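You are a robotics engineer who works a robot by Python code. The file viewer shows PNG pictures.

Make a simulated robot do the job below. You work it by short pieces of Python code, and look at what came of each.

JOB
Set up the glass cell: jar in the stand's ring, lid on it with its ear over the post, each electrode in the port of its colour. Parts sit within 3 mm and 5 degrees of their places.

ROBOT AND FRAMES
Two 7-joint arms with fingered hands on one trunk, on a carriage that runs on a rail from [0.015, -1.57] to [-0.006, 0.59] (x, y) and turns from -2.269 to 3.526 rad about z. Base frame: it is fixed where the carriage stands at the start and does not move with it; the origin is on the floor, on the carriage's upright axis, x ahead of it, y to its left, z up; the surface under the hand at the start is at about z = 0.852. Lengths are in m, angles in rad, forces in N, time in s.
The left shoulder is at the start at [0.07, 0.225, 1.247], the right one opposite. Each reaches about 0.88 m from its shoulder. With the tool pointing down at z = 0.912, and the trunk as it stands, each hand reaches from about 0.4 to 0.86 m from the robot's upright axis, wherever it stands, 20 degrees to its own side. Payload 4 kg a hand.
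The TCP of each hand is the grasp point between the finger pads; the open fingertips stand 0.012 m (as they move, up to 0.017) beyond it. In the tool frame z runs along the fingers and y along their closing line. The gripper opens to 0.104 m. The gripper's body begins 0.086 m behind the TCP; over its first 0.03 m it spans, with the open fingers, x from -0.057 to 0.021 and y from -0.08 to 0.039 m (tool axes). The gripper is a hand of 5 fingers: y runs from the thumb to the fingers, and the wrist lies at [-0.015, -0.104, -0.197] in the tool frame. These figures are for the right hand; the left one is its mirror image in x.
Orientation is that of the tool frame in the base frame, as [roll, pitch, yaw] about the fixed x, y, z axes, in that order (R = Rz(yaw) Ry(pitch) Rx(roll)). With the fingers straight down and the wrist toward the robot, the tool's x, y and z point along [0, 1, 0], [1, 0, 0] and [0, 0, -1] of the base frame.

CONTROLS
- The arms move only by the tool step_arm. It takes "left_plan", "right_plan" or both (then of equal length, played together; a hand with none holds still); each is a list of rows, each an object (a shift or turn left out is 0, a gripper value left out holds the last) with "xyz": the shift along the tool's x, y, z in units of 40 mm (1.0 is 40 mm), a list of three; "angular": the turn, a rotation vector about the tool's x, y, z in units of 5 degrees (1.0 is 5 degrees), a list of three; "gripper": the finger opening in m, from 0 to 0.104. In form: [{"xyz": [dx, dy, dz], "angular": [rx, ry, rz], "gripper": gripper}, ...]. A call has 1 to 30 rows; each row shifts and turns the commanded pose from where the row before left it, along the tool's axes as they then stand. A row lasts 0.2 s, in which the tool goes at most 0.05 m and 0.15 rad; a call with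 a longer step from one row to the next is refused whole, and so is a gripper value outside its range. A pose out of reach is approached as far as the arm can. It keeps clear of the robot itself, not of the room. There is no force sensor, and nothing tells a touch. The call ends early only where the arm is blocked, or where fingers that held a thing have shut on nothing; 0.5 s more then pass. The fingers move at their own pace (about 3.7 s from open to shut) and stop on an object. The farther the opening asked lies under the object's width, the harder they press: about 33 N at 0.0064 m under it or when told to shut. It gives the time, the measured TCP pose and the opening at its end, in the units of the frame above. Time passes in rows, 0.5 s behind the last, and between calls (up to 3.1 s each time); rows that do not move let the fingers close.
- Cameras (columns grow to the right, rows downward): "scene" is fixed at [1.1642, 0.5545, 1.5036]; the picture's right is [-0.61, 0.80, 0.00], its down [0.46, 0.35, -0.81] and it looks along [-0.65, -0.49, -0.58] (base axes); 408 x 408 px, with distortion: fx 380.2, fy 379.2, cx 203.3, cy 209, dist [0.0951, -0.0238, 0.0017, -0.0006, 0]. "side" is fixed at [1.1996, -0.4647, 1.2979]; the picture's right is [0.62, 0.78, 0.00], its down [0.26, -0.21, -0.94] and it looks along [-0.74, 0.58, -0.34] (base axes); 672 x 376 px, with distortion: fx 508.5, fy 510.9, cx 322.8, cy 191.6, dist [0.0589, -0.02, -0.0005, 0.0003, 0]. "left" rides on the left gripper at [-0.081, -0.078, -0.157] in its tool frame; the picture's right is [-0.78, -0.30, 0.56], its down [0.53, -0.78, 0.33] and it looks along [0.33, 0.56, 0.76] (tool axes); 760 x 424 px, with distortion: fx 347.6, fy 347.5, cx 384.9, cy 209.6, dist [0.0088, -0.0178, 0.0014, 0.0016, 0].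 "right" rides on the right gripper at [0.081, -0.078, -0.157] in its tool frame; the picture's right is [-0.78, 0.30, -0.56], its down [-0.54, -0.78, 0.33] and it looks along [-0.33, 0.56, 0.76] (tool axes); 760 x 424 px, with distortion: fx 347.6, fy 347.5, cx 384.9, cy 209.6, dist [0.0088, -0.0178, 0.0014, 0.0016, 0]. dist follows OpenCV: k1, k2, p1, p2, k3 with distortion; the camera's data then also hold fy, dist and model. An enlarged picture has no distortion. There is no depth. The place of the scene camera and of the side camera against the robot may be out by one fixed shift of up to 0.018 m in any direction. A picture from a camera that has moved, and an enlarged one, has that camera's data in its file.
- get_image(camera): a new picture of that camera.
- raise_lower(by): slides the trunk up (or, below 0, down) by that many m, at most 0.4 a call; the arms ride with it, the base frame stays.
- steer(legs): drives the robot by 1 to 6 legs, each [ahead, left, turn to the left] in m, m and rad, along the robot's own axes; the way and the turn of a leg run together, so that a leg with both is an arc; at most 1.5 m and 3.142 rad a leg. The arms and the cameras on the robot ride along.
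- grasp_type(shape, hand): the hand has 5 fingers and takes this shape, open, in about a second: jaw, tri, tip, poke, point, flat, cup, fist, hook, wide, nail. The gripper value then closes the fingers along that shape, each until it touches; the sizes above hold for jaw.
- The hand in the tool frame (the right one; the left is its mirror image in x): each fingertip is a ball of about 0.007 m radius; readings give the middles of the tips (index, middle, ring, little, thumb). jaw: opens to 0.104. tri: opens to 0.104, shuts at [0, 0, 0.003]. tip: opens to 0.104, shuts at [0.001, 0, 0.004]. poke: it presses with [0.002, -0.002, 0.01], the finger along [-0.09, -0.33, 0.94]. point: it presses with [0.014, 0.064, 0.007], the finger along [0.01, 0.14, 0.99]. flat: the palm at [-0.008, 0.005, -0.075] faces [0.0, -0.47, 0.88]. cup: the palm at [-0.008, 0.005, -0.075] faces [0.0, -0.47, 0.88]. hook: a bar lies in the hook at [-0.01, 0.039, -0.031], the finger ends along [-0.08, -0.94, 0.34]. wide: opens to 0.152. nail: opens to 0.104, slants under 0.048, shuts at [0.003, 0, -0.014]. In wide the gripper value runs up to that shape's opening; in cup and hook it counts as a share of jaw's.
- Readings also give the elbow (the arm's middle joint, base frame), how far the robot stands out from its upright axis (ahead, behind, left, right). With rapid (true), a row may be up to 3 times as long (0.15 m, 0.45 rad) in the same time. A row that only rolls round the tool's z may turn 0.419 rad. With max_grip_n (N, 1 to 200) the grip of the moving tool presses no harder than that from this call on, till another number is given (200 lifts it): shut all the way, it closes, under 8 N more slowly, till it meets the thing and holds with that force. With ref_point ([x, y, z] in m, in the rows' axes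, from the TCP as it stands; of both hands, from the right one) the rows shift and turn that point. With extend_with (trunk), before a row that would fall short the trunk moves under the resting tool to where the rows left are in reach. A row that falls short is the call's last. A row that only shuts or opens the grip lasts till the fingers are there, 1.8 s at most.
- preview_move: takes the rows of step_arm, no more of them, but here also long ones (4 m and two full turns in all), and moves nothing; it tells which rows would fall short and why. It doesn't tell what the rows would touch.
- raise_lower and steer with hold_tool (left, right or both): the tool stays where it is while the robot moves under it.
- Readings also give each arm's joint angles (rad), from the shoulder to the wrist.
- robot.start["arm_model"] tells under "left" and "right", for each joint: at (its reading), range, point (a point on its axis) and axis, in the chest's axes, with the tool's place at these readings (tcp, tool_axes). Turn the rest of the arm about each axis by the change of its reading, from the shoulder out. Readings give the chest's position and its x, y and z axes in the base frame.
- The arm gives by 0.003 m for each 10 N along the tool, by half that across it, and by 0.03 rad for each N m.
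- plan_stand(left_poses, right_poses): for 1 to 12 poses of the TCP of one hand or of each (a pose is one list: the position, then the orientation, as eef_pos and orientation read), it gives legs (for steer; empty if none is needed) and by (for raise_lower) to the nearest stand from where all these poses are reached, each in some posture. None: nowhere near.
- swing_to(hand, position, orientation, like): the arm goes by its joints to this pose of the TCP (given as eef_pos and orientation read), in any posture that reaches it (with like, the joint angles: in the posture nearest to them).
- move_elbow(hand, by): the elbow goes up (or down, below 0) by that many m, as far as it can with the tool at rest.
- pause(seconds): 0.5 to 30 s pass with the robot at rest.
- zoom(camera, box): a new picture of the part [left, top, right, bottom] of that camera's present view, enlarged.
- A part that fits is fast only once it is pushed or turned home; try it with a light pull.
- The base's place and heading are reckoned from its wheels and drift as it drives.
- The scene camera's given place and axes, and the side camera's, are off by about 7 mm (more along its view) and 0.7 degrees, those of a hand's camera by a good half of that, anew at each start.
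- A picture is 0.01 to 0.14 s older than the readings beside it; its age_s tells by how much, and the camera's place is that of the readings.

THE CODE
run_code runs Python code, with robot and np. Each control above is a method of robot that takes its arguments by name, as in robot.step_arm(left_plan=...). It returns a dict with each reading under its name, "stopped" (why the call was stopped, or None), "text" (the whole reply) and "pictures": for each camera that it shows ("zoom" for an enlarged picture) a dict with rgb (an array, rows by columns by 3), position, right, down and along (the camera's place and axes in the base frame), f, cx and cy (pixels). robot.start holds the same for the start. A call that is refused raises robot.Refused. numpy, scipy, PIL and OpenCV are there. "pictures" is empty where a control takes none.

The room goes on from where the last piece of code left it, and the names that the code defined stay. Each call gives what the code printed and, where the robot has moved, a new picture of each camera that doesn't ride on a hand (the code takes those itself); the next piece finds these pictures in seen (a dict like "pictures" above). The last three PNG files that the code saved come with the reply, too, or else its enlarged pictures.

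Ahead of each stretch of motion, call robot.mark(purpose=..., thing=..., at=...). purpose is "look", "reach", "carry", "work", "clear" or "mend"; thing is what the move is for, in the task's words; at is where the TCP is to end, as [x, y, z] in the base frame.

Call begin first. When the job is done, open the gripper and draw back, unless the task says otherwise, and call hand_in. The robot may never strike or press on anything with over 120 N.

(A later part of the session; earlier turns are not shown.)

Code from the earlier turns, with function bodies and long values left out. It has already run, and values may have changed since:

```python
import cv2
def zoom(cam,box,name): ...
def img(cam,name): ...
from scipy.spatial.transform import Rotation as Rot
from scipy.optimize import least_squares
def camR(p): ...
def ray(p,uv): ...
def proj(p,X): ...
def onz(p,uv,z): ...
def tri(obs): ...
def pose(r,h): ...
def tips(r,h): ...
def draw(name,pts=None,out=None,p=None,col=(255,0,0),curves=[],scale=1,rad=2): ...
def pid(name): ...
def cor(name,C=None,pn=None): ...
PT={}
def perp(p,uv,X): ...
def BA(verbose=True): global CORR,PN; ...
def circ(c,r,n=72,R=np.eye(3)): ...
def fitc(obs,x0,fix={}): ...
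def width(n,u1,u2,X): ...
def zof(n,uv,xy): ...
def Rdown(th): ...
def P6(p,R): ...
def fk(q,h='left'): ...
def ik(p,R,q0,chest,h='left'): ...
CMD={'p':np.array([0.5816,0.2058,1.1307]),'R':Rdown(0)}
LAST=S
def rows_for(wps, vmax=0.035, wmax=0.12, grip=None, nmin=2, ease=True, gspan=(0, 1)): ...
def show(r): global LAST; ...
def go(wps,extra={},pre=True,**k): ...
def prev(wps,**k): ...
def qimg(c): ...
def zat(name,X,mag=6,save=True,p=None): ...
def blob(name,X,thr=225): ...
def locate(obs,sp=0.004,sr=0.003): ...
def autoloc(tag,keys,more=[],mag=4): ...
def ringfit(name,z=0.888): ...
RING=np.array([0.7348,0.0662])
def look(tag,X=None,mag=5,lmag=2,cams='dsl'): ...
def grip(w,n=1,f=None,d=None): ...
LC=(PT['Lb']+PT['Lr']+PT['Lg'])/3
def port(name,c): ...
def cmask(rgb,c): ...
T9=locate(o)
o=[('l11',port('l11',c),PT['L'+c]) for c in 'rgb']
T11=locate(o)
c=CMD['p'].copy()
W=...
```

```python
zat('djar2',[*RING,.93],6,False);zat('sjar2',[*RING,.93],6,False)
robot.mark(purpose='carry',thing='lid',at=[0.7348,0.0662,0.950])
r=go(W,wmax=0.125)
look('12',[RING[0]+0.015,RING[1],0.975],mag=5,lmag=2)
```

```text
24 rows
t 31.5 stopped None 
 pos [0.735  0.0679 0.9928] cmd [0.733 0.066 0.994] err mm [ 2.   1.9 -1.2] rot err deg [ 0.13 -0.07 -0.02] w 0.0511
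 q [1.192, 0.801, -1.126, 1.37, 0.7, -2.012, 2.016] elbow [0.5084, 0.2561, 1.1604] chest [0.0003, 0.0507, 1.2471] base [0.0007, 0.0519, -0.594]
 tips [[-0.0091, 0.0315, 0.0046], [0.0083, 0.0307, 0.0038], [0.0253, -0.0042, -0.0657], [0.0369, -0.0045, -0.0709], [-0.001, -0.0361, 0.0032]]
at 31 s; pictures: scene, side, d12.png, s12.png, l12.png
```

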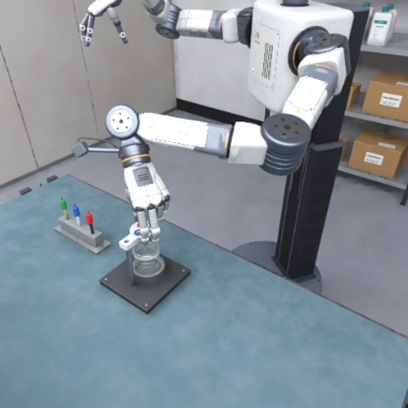

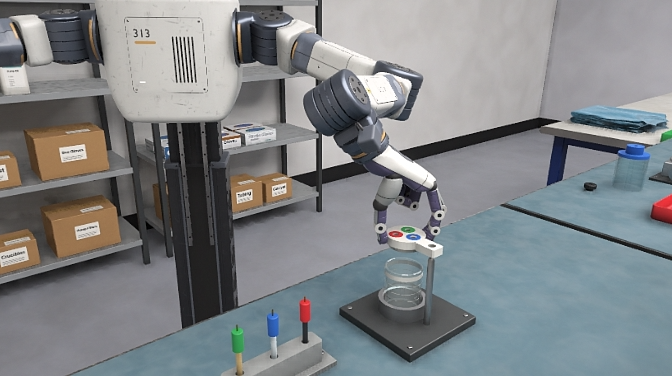

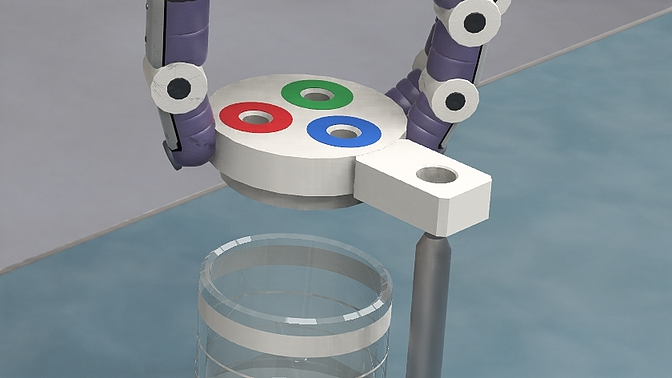

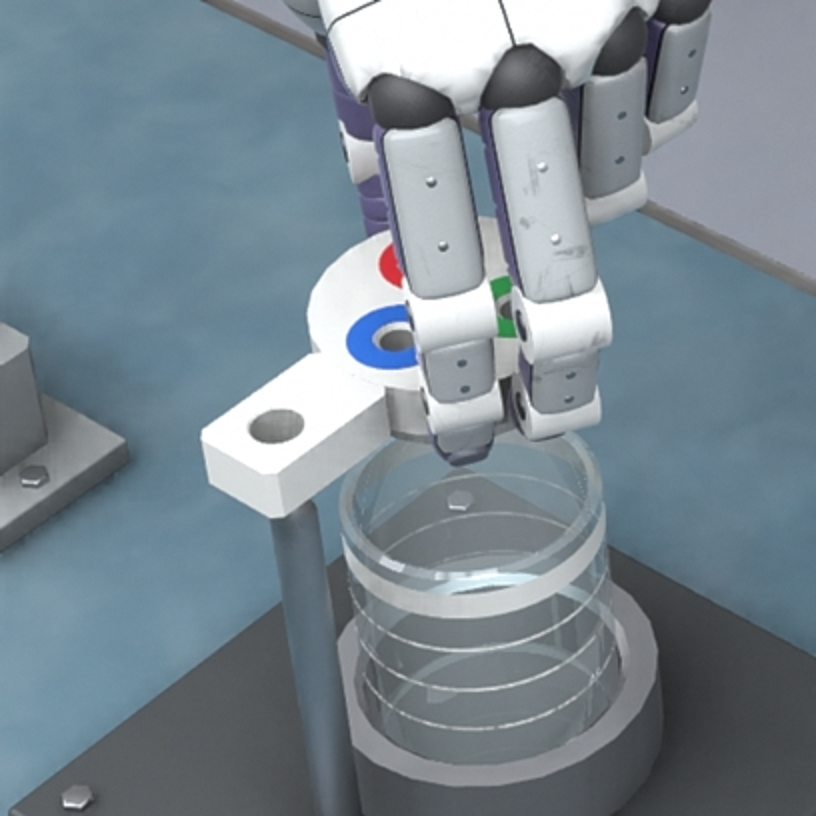

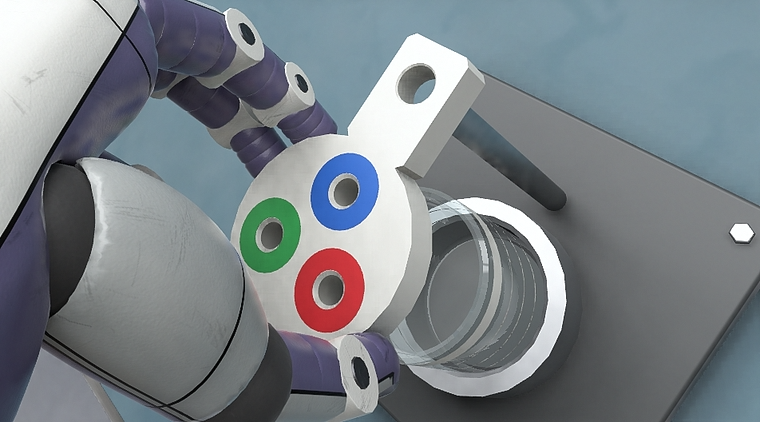

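```python
LM={'b':np.array([0.01525,0,0]),'g':0.01525*np.array([-.5,.866,0]),'r':0.01525*np.array([-.5,-.866,0]),'e':np.array([0.0501,0,0])}
def lidfit(obs,x0):
    ps={n:cor(n) for n,_,_ in obs}
    def f(x):
        R=Rot.from_rotvec(x[3:]).as_matrix(); return np.concatenate([perp(ps[n],uv,x[:3]+R@LM[k]) for n,uv,k in obs])*1000
    s=least_squares(f,np.array([*x0,0,0,0.])); R=Rot.from_rotvec(s.x[3:]).as_matrix()
    print('lid',s.x[:3],'rot',np.round(np.degrees(s.x[3:]),2),'ear',s.x[:3]+R@LM['e'],'res',np.round(np.linalg.norm(s.fun.reshape(-1,3),axis=1),2)); return s.x[:3],R
o=[('d12',port('d12',c),c) for c in 'rgb']+[('d12',(437,175),'e'),('s12',(276.5/2-.25,425.5/2-.25),'e'),('s12',(395/2-.25,337.5/2-.25),'b')]
L12=lidfit(o,[*RING,.997])
T12=autoloc('l12',['C'])
o2=o+[('l12',port('l12',c),c) for c in 'rgb']+[('l12',(416,84),'e')]
lidfit(o2,[*RING,.997])
print('post',PT['post'])
print('jar',fitc({'d12':[(199.5,272),(393,290),(290,234),(300,324),(235,308),(365,314)],'s12':[(340/2,510/2),(606/2,490/2),(455/2,583/2),(375/2,563/2),(560/2,555/2)]},[*RING,.9415,.029]))
cv=[circ([*RING,.9415],.029),circ([*RING,.9415],.026)]
draw('djar2',p=cor('djar2'),curves=cv,scale=2);draw('sjar2',p=cor('sjar2'),curves=cv,scale=2.5);
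```

```text
lid [0.7351 0.065  0.9961] rot [0.08 1.26 0.47] ear [0.7852 0.0654 0.995 ] res [0.08 0.09 0.28 0.18 0.11 0.1 ]
C [369.9 201.6] (np.float64(12.7), np.int32(1189))
located TCP [0.7336 0.066  0.9933] minus cmd [ 0.6  0.  -0.7] rot-cmd [ 0.17 -0.12  0.04] res [0.]
lid [0.7346 0.0653 0.996 ] rot [0.16 1.26 0.19] ear [0.7847 0.0655 0.9949] res [0.21 0.23 0.17 0.47 0.36 0.59 0.39 0.36 0.48 0.28]
post [0.7852 0.0668 0.9757]
jar (array([0.7344, 0.0663, 0.9409, 0.0292]), np.float64(0.34))
at 31 s; pictures: djar2_o.png, sjar2_o.png
```

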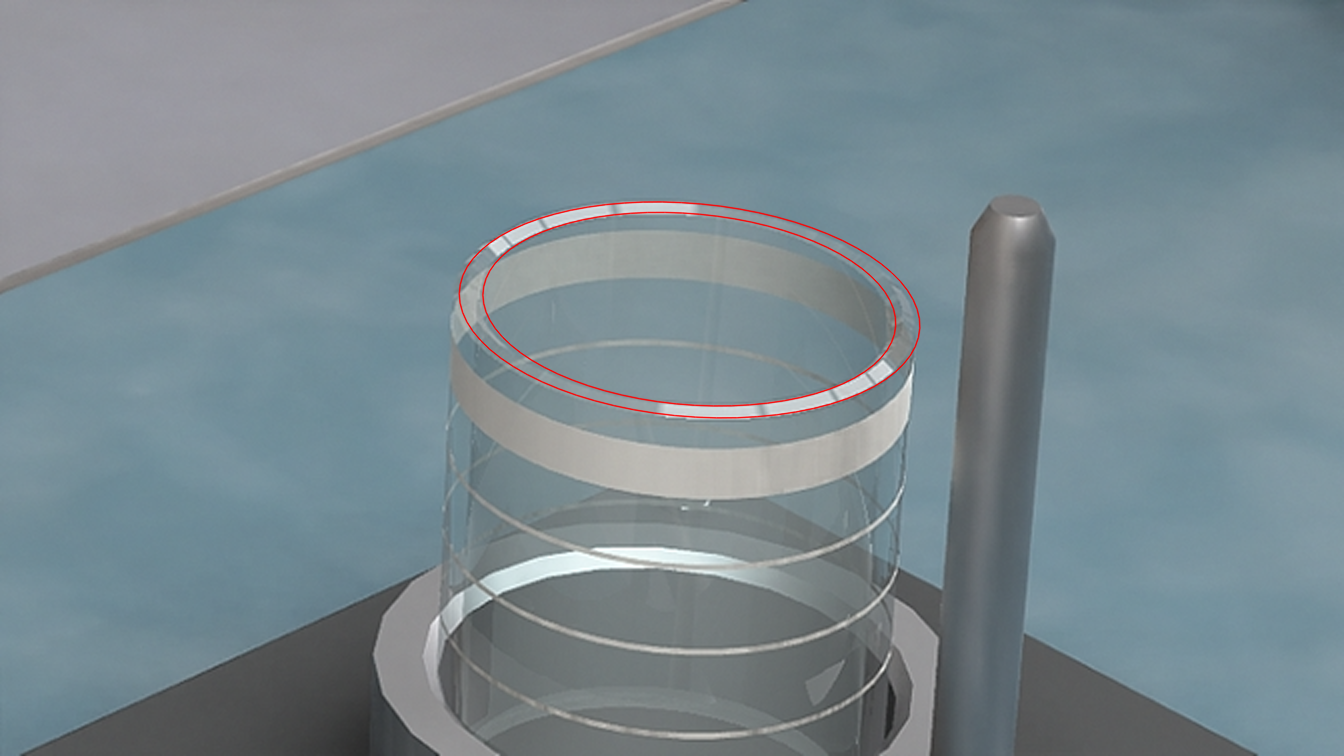

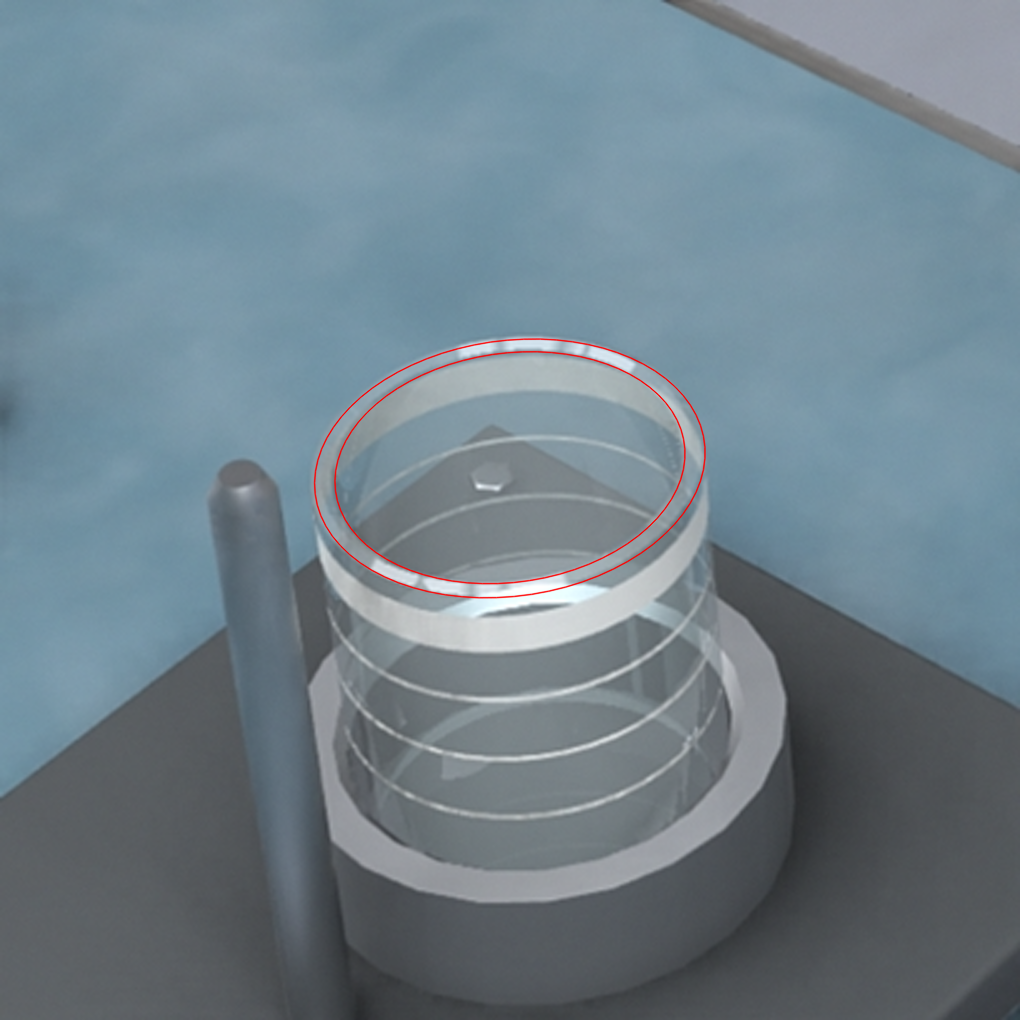

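```python
def rv(deg): return Rot.from_rotvec(np.radians(deg)).as_matrix()
Rn=rv([-0.1,-1.25,0.25])@CMD['R']; c=CMD['p']+[-0.0001,0.0012,0]
r=go([(c+[0,0,-0.005],Rn),(c+[0,0,-0.033],None)],vmax=0.006,wmax=0.02)
look('13',[RING[0]+0.015,RING[1],0.955],mag=6,lmag=2)
```

```text
8 rows
t 33.3 stopped None 
 pos [0.7343 0.0674 0.9608] cmd [0.7329 0.0672 0.961 ] err mm [ 1.4  0.2 -0.2] rot err deg [ 0.14  0.26 -0.32] w 0.0508
 q [1.133, 0.796, -1.129, 1.368, 0.672, -1.958, 2.054] elbow [0.5021, 0.2575, 1.1436] chest [0.0005, 0.0508, 1.2471] base [0.0006, 0.052, -0.594]
 tips [[-0.0091, 0.0315, 0.0046], [0.008, 0.0316, 0.0042], [0.0253, -0.0042, -0.0657], [0.0369, -0.0045, -0.0709], [-0.001, -0.0361, 0.0032]]
at 33 s; pictures: scene, side, d13.png, s13.png, l13.png
```

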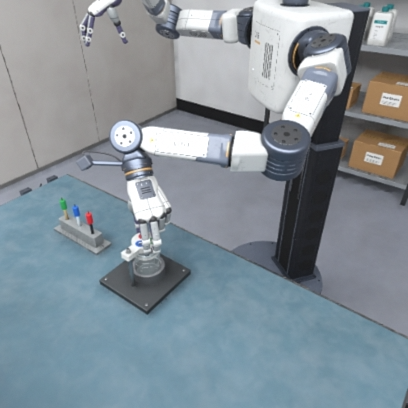

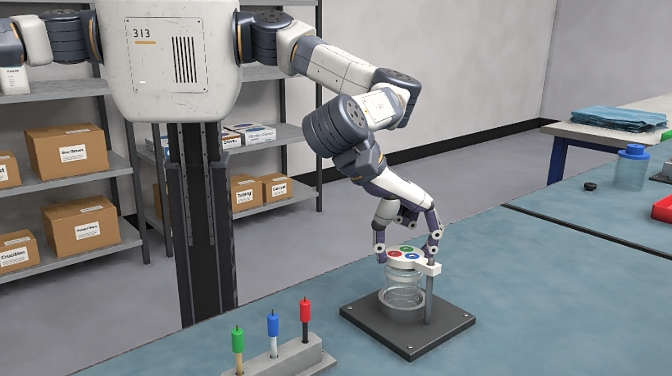

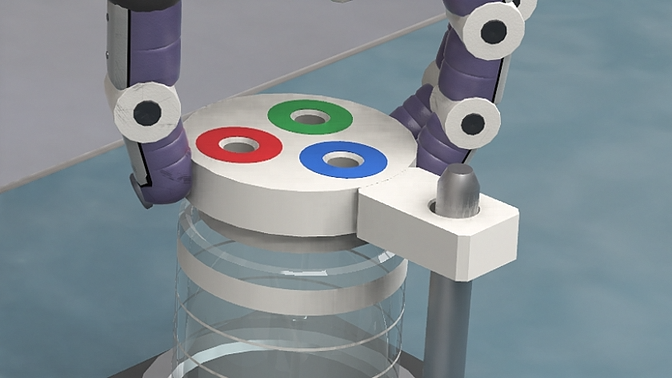

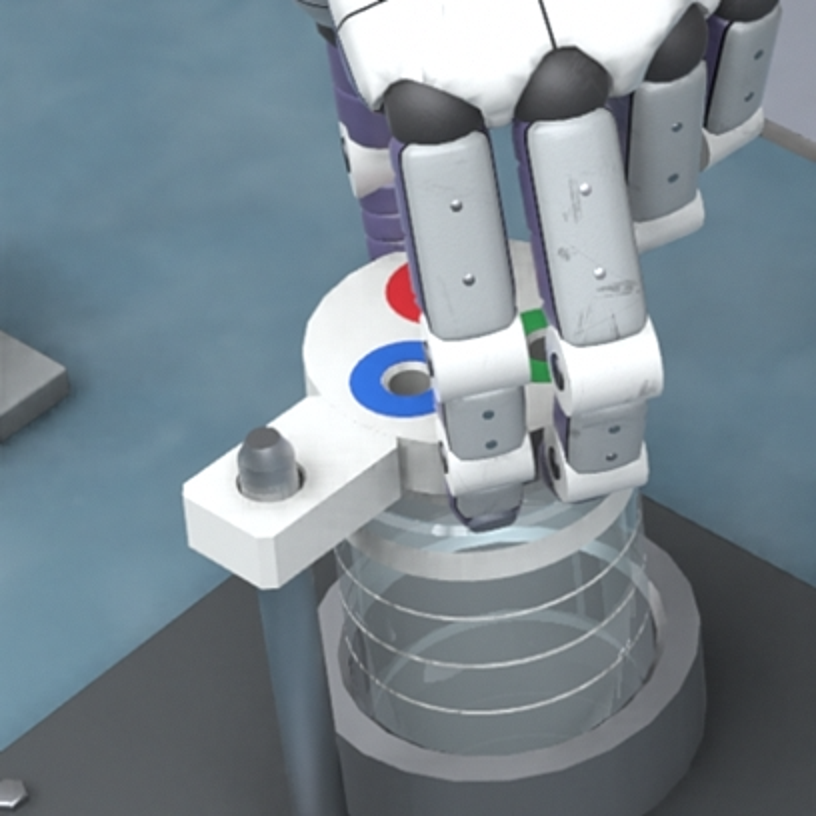

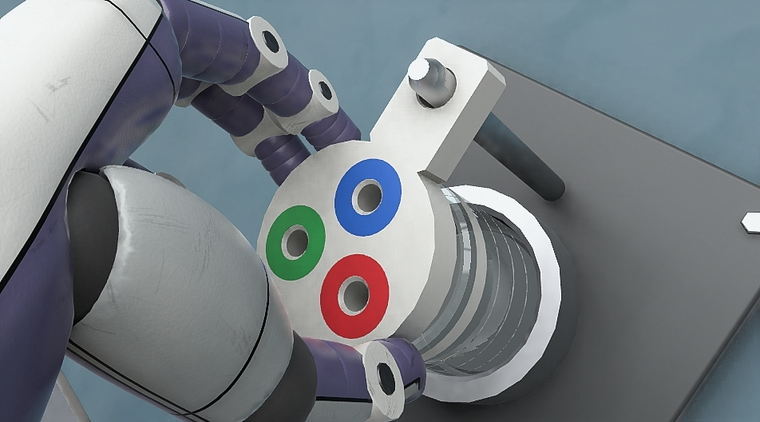

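```python
o=[('d13',port('d13',c),c) for c in 'rgb']+[('d13',(454,208),'e'),('s13',(270.5/2-.25,480/2-.25),'e'),('s13',(409/2-.25,378.5/2-.25),'b')]
L13=lidfit(o,[*RING,.963])
d=np.array([0.7347,0.0662])-L13[0][:2]; print(d)
if np.linalg.norm(d)<0.0025:
    c=CMD['p']+[*d,0]; dz=0.9535-L13[0][2]-0.0025
    r=go([(c+[0,0,-0.002],None),(c+[0,0,dz],None)],vmax=0.004,wmax=0.02)
    look('14',[RING[0]+0.015,RING[1],0.955],mag=6,lmag=2)
```

```text
lid [0.7345 0.0653 0.9639] rot [-0.91 -1.36  1.05] ear [0.7846 0.0662 0.9651] res [0.09 0.07 0.19 0.17 0.07 0.12]
[0.0002 0.0009]
6 rows
t 34.7 stopped None 
 pos [0.734  0.0696 0.9504] cmd [0.7331 0.0681 0.9481] err mm [0.9 1.5 2.3] rot err deg [ 0.08  0.16 -0.32] w 0.0507
 q [1.114, 0.794, -1.129, 1.358, 0.663, -1.936, 2.059] elbow [0.5017, 0.2581, 1.1421] chest [-0.0017, 0.0513, 1.2464] base [0.0006, 0.052, -0.594]
 tips [[-0.0091, 0.0315, 0.0046], [0.008, 0.0316, 0.0042], [0.0253, -0.0042, -0.0657], [0.0369, -0.0045, -0.0709], [0.0005, -0.0364, 0.0034]]
at 35 s; pictures: scene, side, d14.png, s14.png, l14.png
```

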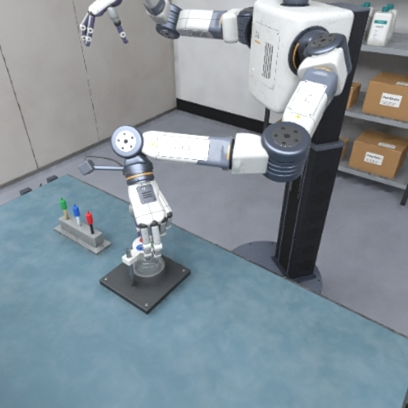

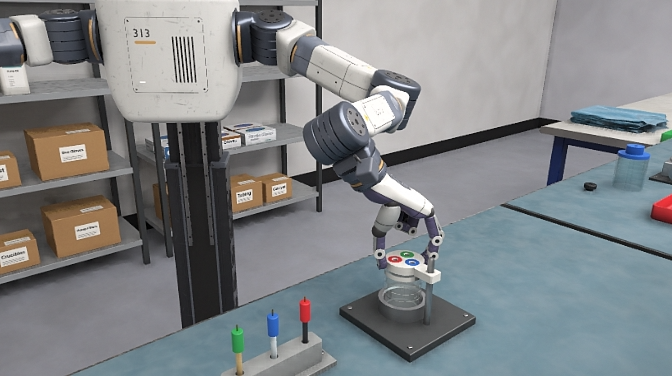

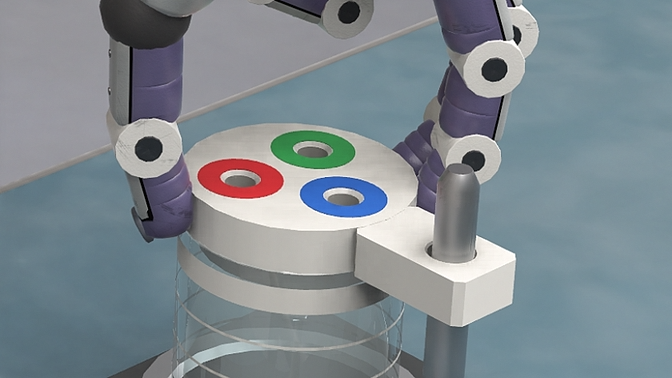

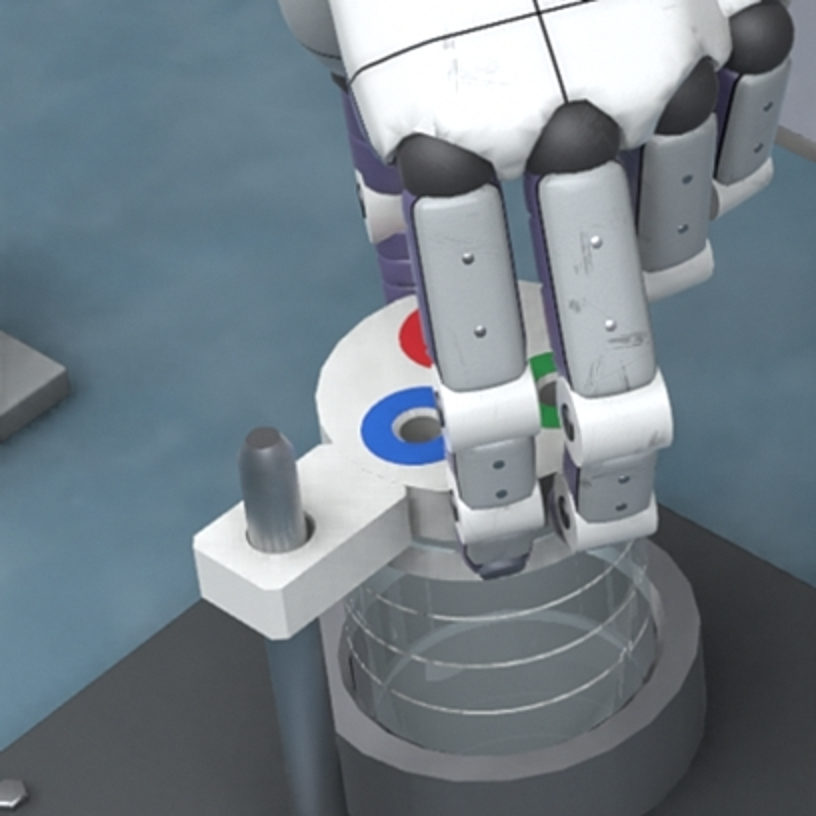

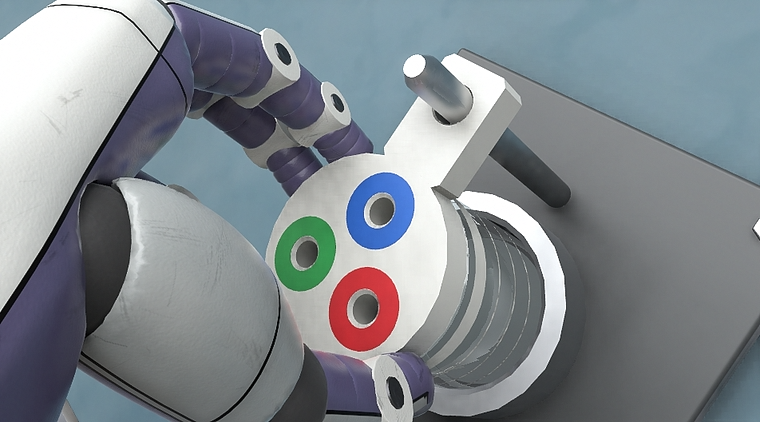

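```python
o=[('d14',port('d14',c),c) for c in 'rgb']+[('d14',(451.5,251.5),'e'),('s14',(280.5/2-.25,531/2-.25),'e'),('s14',(420/2-.25,425.5/2-.25),'b')]
L14=lidfit(o,[*RING,.953])
c,R=L14
print('lower edge',fitc({'d14':[(300,275),(240,263),(340,274)]},[*c[:2],.942,.03],{0:c[0],1:c[1],3:.0301}))
draw('d14',p=cor('d14'),curves=[circ([*RING,.9413],.0301)],scale=2);
```

```text
lid [0.7343 0.0668 0.9537] rot [-0.09  0.66 -0.12] ear [0.7844 0.0667 0.9531] res [0.07 0.05 0.18 0.15 0.1  0.12]
lower edge (array([0.7343, 0.0668, 0.9414, 0.0301]), np.float64(0.2))
at 35 s; pictures: d14_o.png
```

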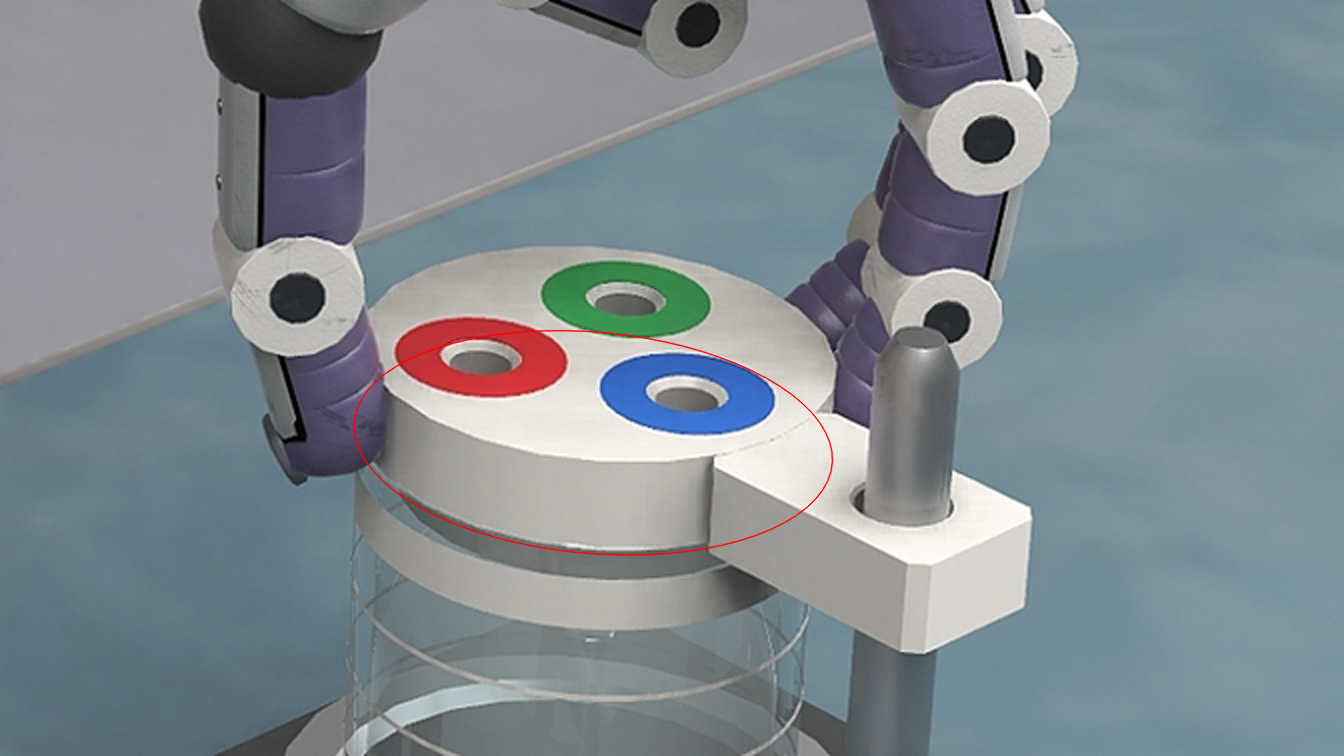

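```python
c=CMD['p'].copy()
robot.mark(purpose='clear',thing='lid',at=[float(c[0]),float(c[1]-0.005),1.0])
grip(0.074,1,None,np.array([0,0,0.002]))
r=go([([c[0],c[1],0.975],None),([c[0],c[1]-0.005,1.0],60)],vmax=0.02)
EL={k:(PT[k+'tip'][:2]*0.75+PT[k+'hole'][:2]*0.25) for k in 'rgb'}; print(EL)
robot.mark(purpose='reach',thing='green electrode',at=[*map(float,EL['g']),0.947])
r=robot.grasp_type(shape='tip',hand='left'); show(r)
OFF=np.array([-0.001,0.0])
W=[([0.735,-0.10,1.012],20),([*(EL['g']+OFF+[0,0.01]),1.0],-12),([*(EL['g']+OFF),0.978],-15)]
prev(W,grip=0.034)
look('15',[RING[0]+0.015,RING[1],0.97],mag=4,cams='ds')
```

```text
t 35.7 stopped None 
 pos [0.7341 0.0689 0.9497] cmd [0.7331 0.0681 0.9501] err mm [ 1.   0.8 -0.4] rot err deg [ 0.14  0.26 -0.32] w 0.077
 q [1.112, 0.794, -1.129, 1.358, 0.663, -1.937, 2.059] elbow [0.5017, 0.2581, 1.1421] chest [-0.0004, 0.052, 1.2476] base [0.0006, 0.0519, -0.594]
 tips [[-0.0094, 0.0438, 0.0036], [0.0074, 0.0446, 0.0047], [0.025, -0.0064, -0.0593], [0.0366, -0.0074, -0.0657], [-0.0005, -0.046, 0.0035]]
5 rows
t 37.2 stopped None 
 pos [0.734  0.0646 1.001 ] cmd [0.7331 0.0631 1.    ] err mm [0.9 1.5 1. ] rot err deg [ 0.13 -0.07  0.23] w 0.0763
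 q [1.204, 0.808, -1.133, 1.393, 0.705, -2.011, 1.993] elbow [0.5099, 0.2584, 1.1673] chest [-0.0003, 0.0519, 1.2478] base [0.0006, 0.0519, -0.594]
 tips [[-0.0087, 0.0437, 0.0056], [0.0088, 0.0436, 0.0044], [0.0253, -0.0075, -0.0554], [0.0365, -0.0083, -0.062], [0.0002, -0.0447, 0.0035]]
{'r': array([ 0.7368, -0.124 ]), 'g': array([ 0.7379, -0.2243]), 'b': array([ 0.7372, -0.1742])}
t 38.1 stopped None 
 pos [0.734  0.0646 1.0011] cmd [0.7331 0.0631 1.    ] err mm [0.9 1.5 1.1] rot err deg [ 0.13 -0.07  0.23] w 0.0977
 q [1.204, 0.808, -1.133, 1.393, 0.705, -2.011, 1.993] elbow [0.5099, 0.2584, 1.1673] chest [-0.0004, 0.052, 1.2478] base [0.0006, 0.052, -0.594]
 tips [[-0.0001, 0.0585, 0.0024], [0.0089, -0.0037, -0.0458], [0.0253, -0.0075, -0.0554], [0.0365, -0.0083, -0.062], [0.0004, -0.0593, 0.0019]]
14 every row is in reach
left fingertips at the last pose, as now bent (base frame): [[0.793, -0.238, 0.976], [0.736, -0.213, 1.025], [0.737, -0.197, 1.033], [0.738, -0.186, 1.04], [0.68, -0.208, 0.976]]
at 40 s; pictures: scene, side, d15.png, s15.png
```

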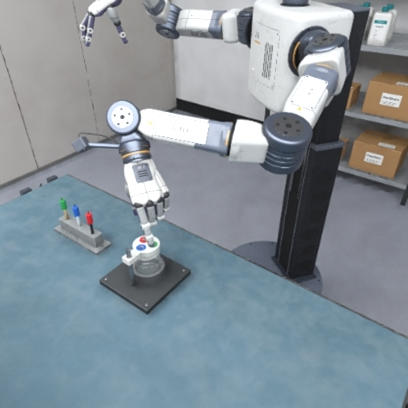

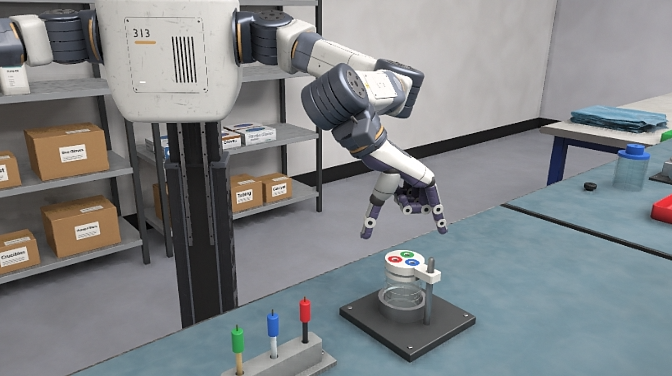

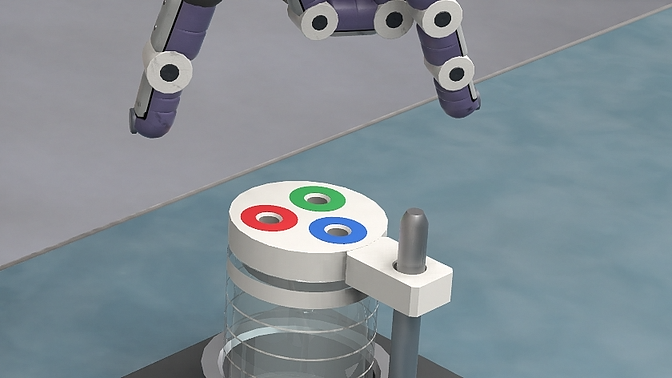

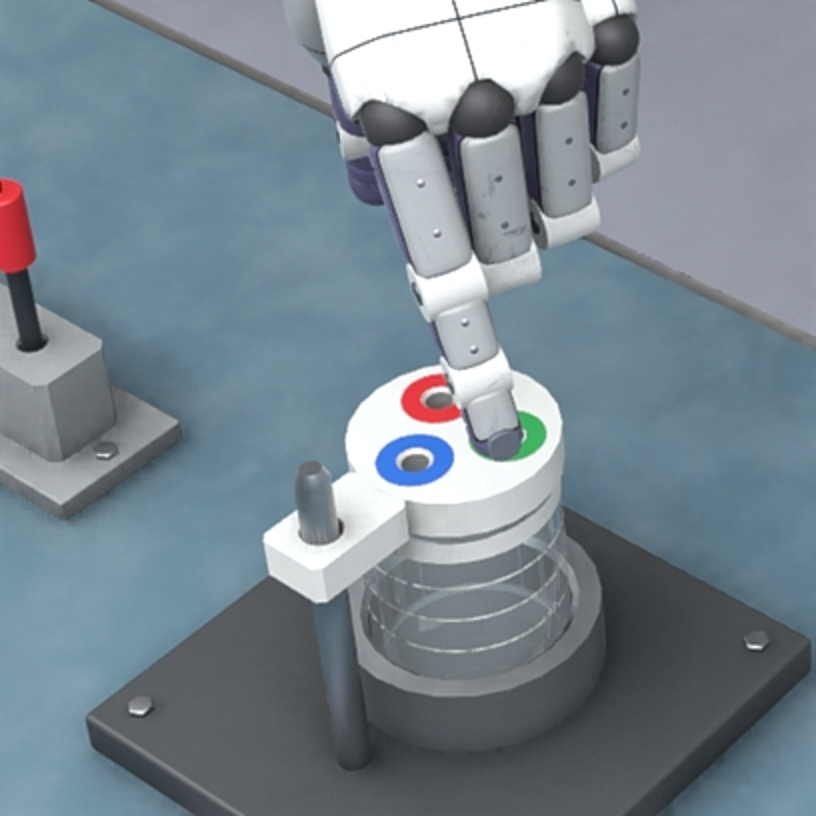

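```python
g=EL['g']+OFF
W=[([0.735,-0.10,1.012],20),([*(g+[0,0.012]),1.0],-12),([*g,0.975],-15),([*g,0.947],-15)]
r=go(W,grip=0.034)
look('16',[*EL['g'],0.94],mag=5,lmag=2.5)
```

```text
15 rows
t 45.0 stopped None 
 pos [ 0.7373 -0.2237  0.9456] cmd [ 0.7369 -0.2243  0.947 ] err mm [ 0.4  0.6 -1.4] rot err deg [ 0.08 -0.35  0.06] w 0.0329
 q [1.269, 0.36, -1.288, 0.976, 0.693, -1.18, 1.033] elbow [0.4968, 0.1078, 1.155] chest [-0.0004, 0.0517, 1.248] base [0.0006, 0.0519, -0.596]
 tips [[-0.0001, 0.0241, 0.0042], [0.0093, -0.004, -0.0471], [0.0253, -0.0075, -0.0554], [0.0357, -0.0083, -0.0605], [0.0004, -0.0253, 0.0033]]
at 45 s; pictures: scene, side, d16.png, s16.png, l16.png
```

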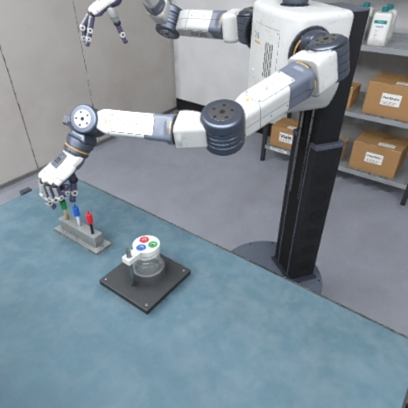

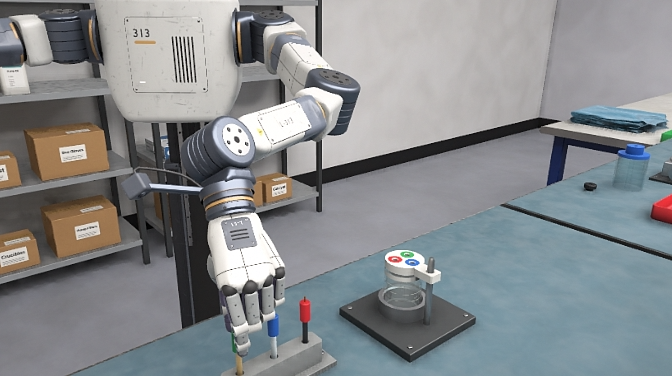

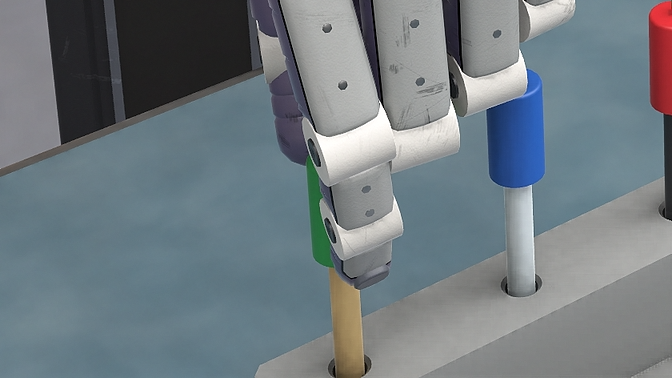

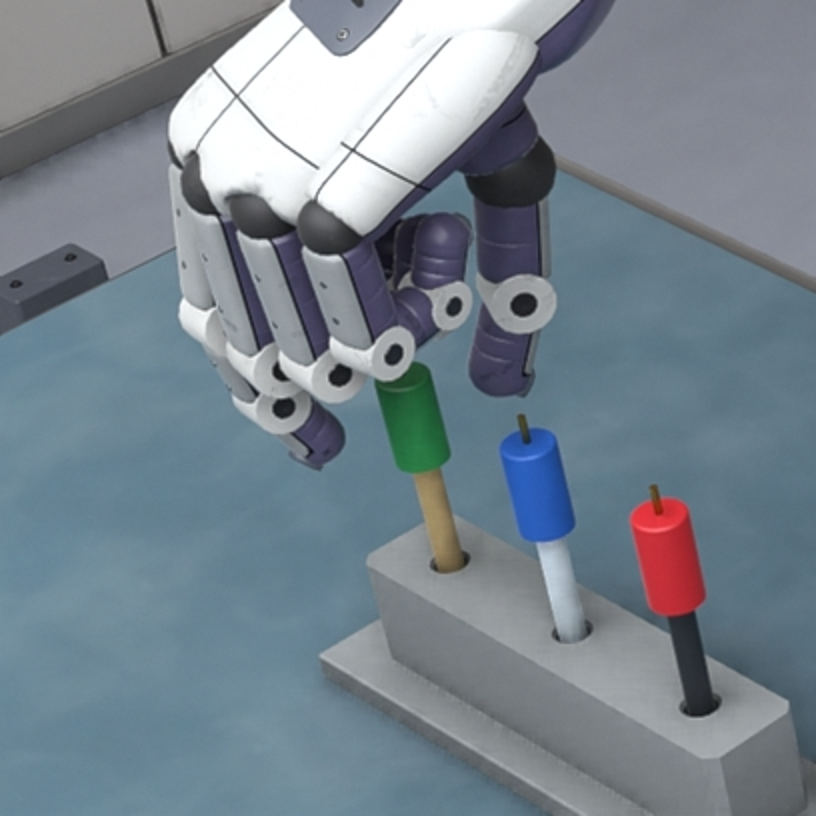

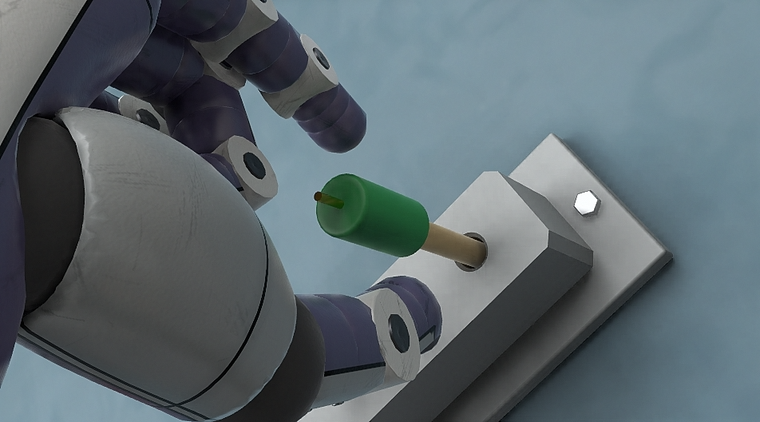

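```python
PT['gbolt']=onz(cor('r_el'),(545,337.5),PT['rbolt'][2])
T16=locate([('l16',(317,196.5),PT['gtip']),('l16',(471,251.5),PT['ghole']),('l16',(586,202),PT['gbolt'])])
print('cap in tool',T16[1].T@(np.array([*EL['g'],.9435])-T16[0]))
def balls(name,T,r=0.007):
    p=cor(name); out=[]
    for t in (np.array(LAST['left_fingertips'])[[0,4]]@T[1].T+T[0]):
        z=t-p['position'];z/=np.linalg.norm(z);x=np.cross(z,[0,0,1]);x/=np.linalg.norm(x); out.append(circ(t,r,R=np.stack([x,np.cross(z,x),z],1)))
    return out
draw('l16',p=cor('l16'),curves=balls('l16',T16),scale=1.5);draw('d16',p=cor('d16'),curves=balls('d16',T16),scale=1.5);draw('s16',p=cor('s16'),curves=balls('s16',T16),scale=2);
zat('d17',[*RING,.955],6,False);zat('s17',[*RING,.955],6,False)
PORT={}
for c in 'rgb':
    PORT[c],e=tri([(cor(n),port(n,c)) for n in ('d17','s17')]); print(c,PORT[c],e)
L17=lidfit([(n,port(n,c),c) for c in 'rgb' for n in ('d17','s17')],[*RING,.953])
```

```text
located TCP [ 0.7365 -0.2246  0.9471] minus cmd [-0.4 -0.2  0.1] rot-cmd [ 0.14 -0.43  0.06] res [0.1  0.29 0.2 ]
cap in tool [0.0006 0.0012 0.0037]
r [0.7265 0.0537 0.9537] [0.0078 0.0078]
g [0.7267 0.0801 0.9537] [0.0383 0.0383]
b [0.7495 0.0668 0.9537] [0.0128 0.0128]
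lid [0.7343 0.0669 0.9537] rot [-0.07  0.02 -0.35] ear [0.7844 0.0666 0.9537] res [0.01 0.02 0.04 0.04 0.02 0.01]
at 45 s; pictures: l16_o.png, d16_o.png, s16_o.png
```

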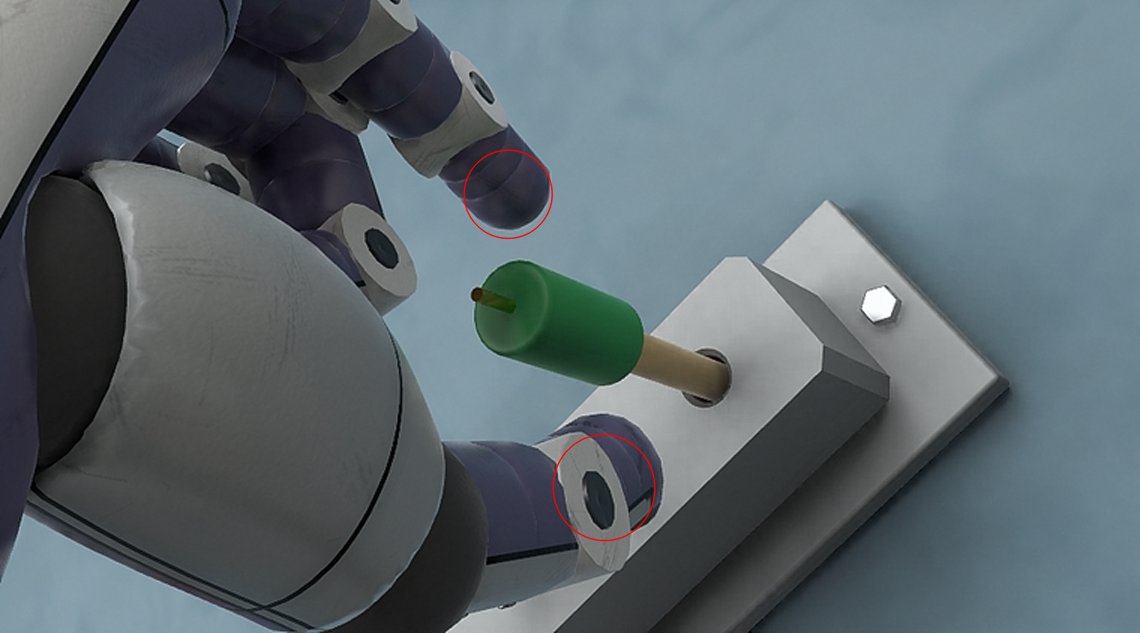

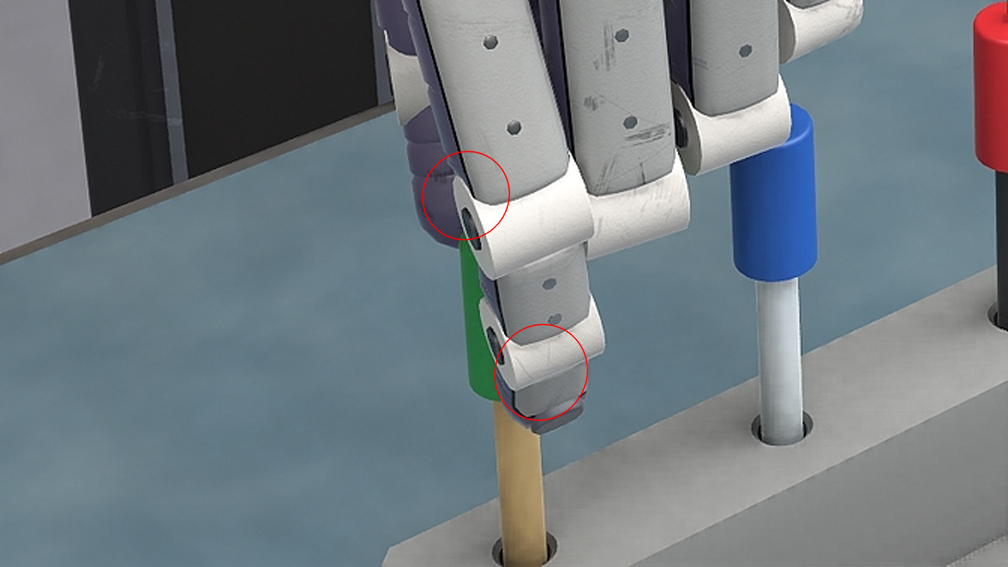

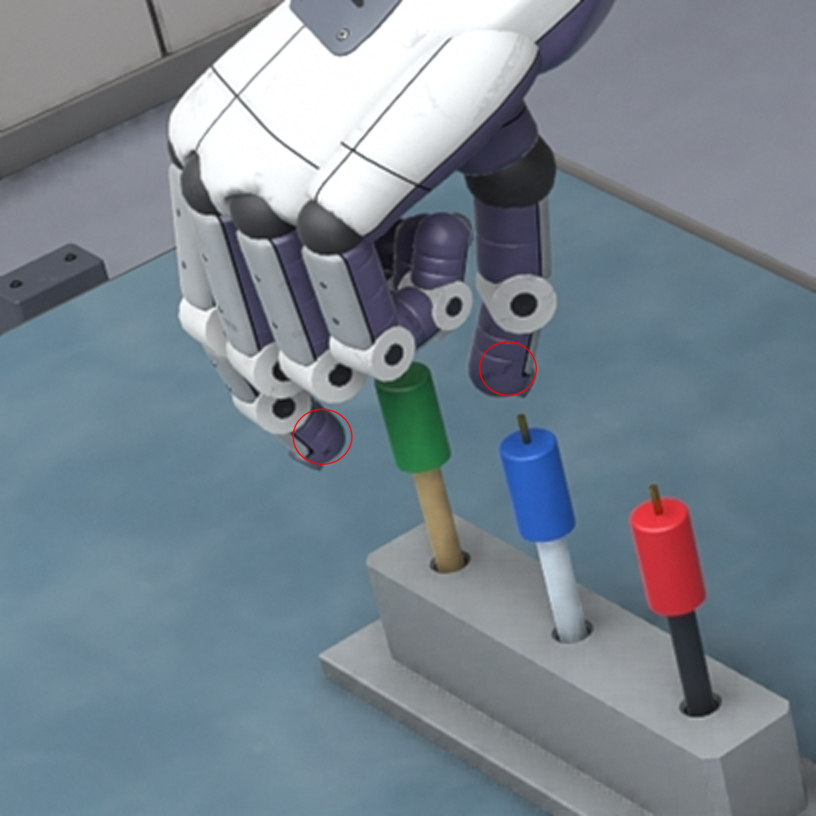

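```python
grip(0.006,1,9,CMD['R']@np.array([0.0007,0.0005,0]))
look('18',[*EL['g'],0.935],mag=5,lmag=2.5)
```

```text
t 46.4 stopped None 
 pos [ 0.7384 -0.2225  0.9468] cmd [ 0.7376 -0.2238  0.947 ] err mm [ 0.8  1.3 -0.2] rot err deg [ 0.08 -0.35  0.06] w 0.0118
 q [1.269, 0.361, -1.288, 0.976, 0.693, -1.178, 1.031] elbow [0.4968, 0.1078, 1.155] chest [-0.0003, 0.052, 1.248] base [0.0006, 0.052, -0.594]
 tips [[-0.0013, 0.011, 0.0037], [0.0084, -0.0045, -0.0543], [0.0241, -0.0074, -0.0617], [0.0362, -0.0078, -0.0676], [0.0001, -0.013, 0.0027]]
at 46 s; pictures: scene, side, d18.png, s18.png, l18.png
```

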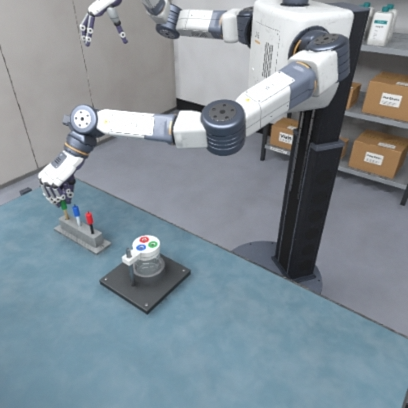

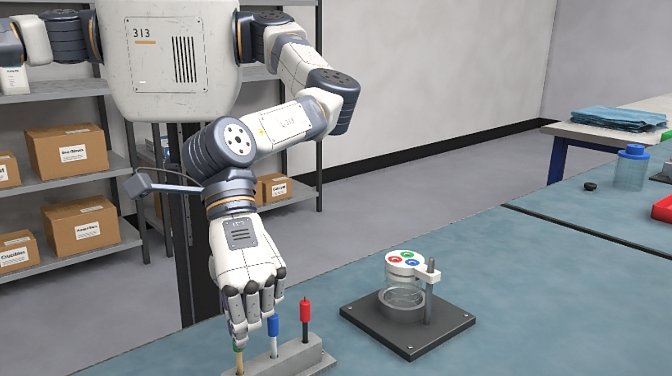

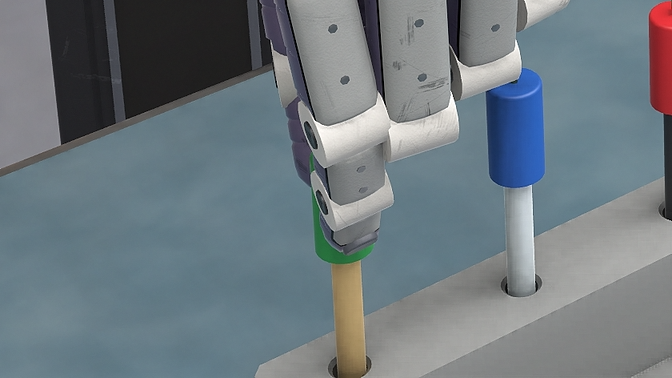

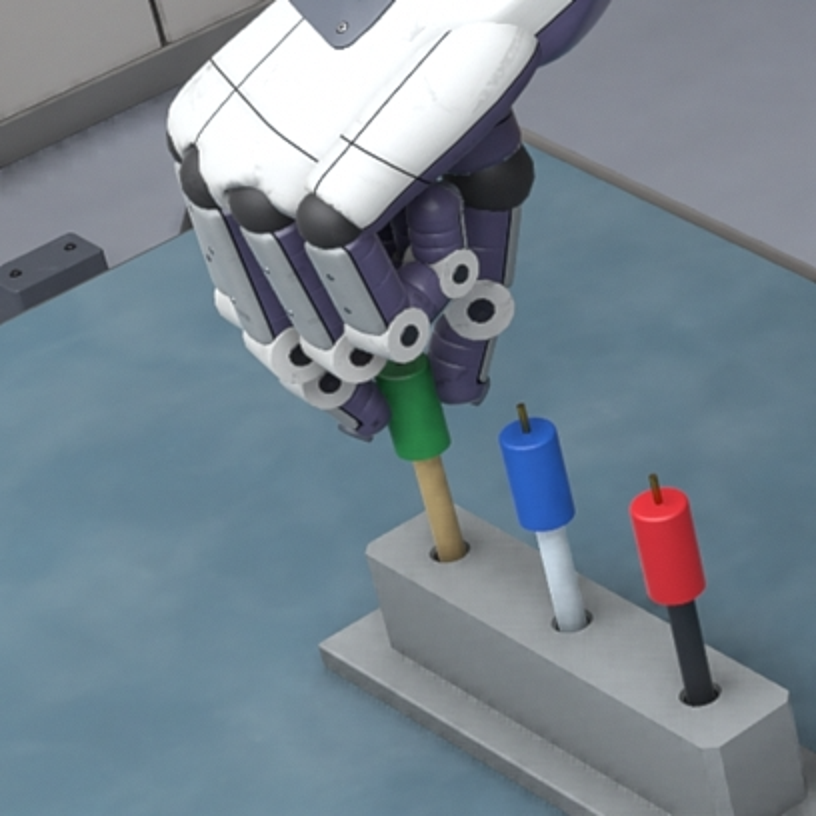

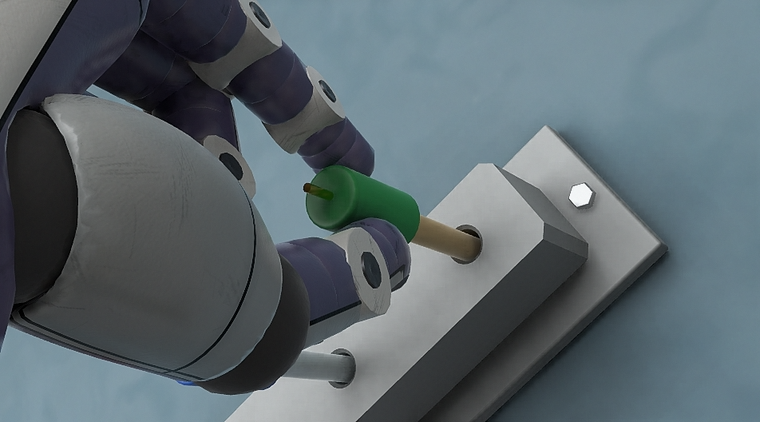

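```python
c=CMD['p'].copy(); t=PORT['g'][:2]+[-0.0005,0.0005]
robot.mark(purpose='carry',thing='green electrode',at=[*map(float,PORT['g'][:2]),0.975])
W=[([c[0],c[1],1.0],None),([c[0],c[1]+0.003,1.045],None),([c[0]-0.002,c[1]+0.04,1.078],None),([t[0],t[1]-0.05,1.075],None),([*t,1.058],None)]
r=go(W,vmax=0.026)
look('19',[*PORT['g'][:2],1.005],mag=3.6,lmag=2.2)
```

```text
19 rows
t 50.6 stopped None 
 pos [0.7277 0.0817 1.0573] cmd [0.7262 0.0806 1.058 ] err mm [ 1.5  1.1 -0.7] rot err deg [0.15 0.11 0.11] w 0.0118
 q [1.206, 1.243, -1.093, 1.751, 1.007, -1.276, 0.846] elbow [0.4593, 0.3891, 1.2069] chest [-0.0003, 0.0507, 1.2458] base [0.0007, 0.0519, -0.596]
 tips [[-0.0013, 0.011, 0.0037], [0.0079, -0.0032, -0.0597], [0.025, -0.0039, -0.0653], [0.0367, -0.0043, -0.0709], [0.0001, -0.013, 0.0027]]
at 51 s; pictures: scene, side, d19.png, s19.png, l19.png
```

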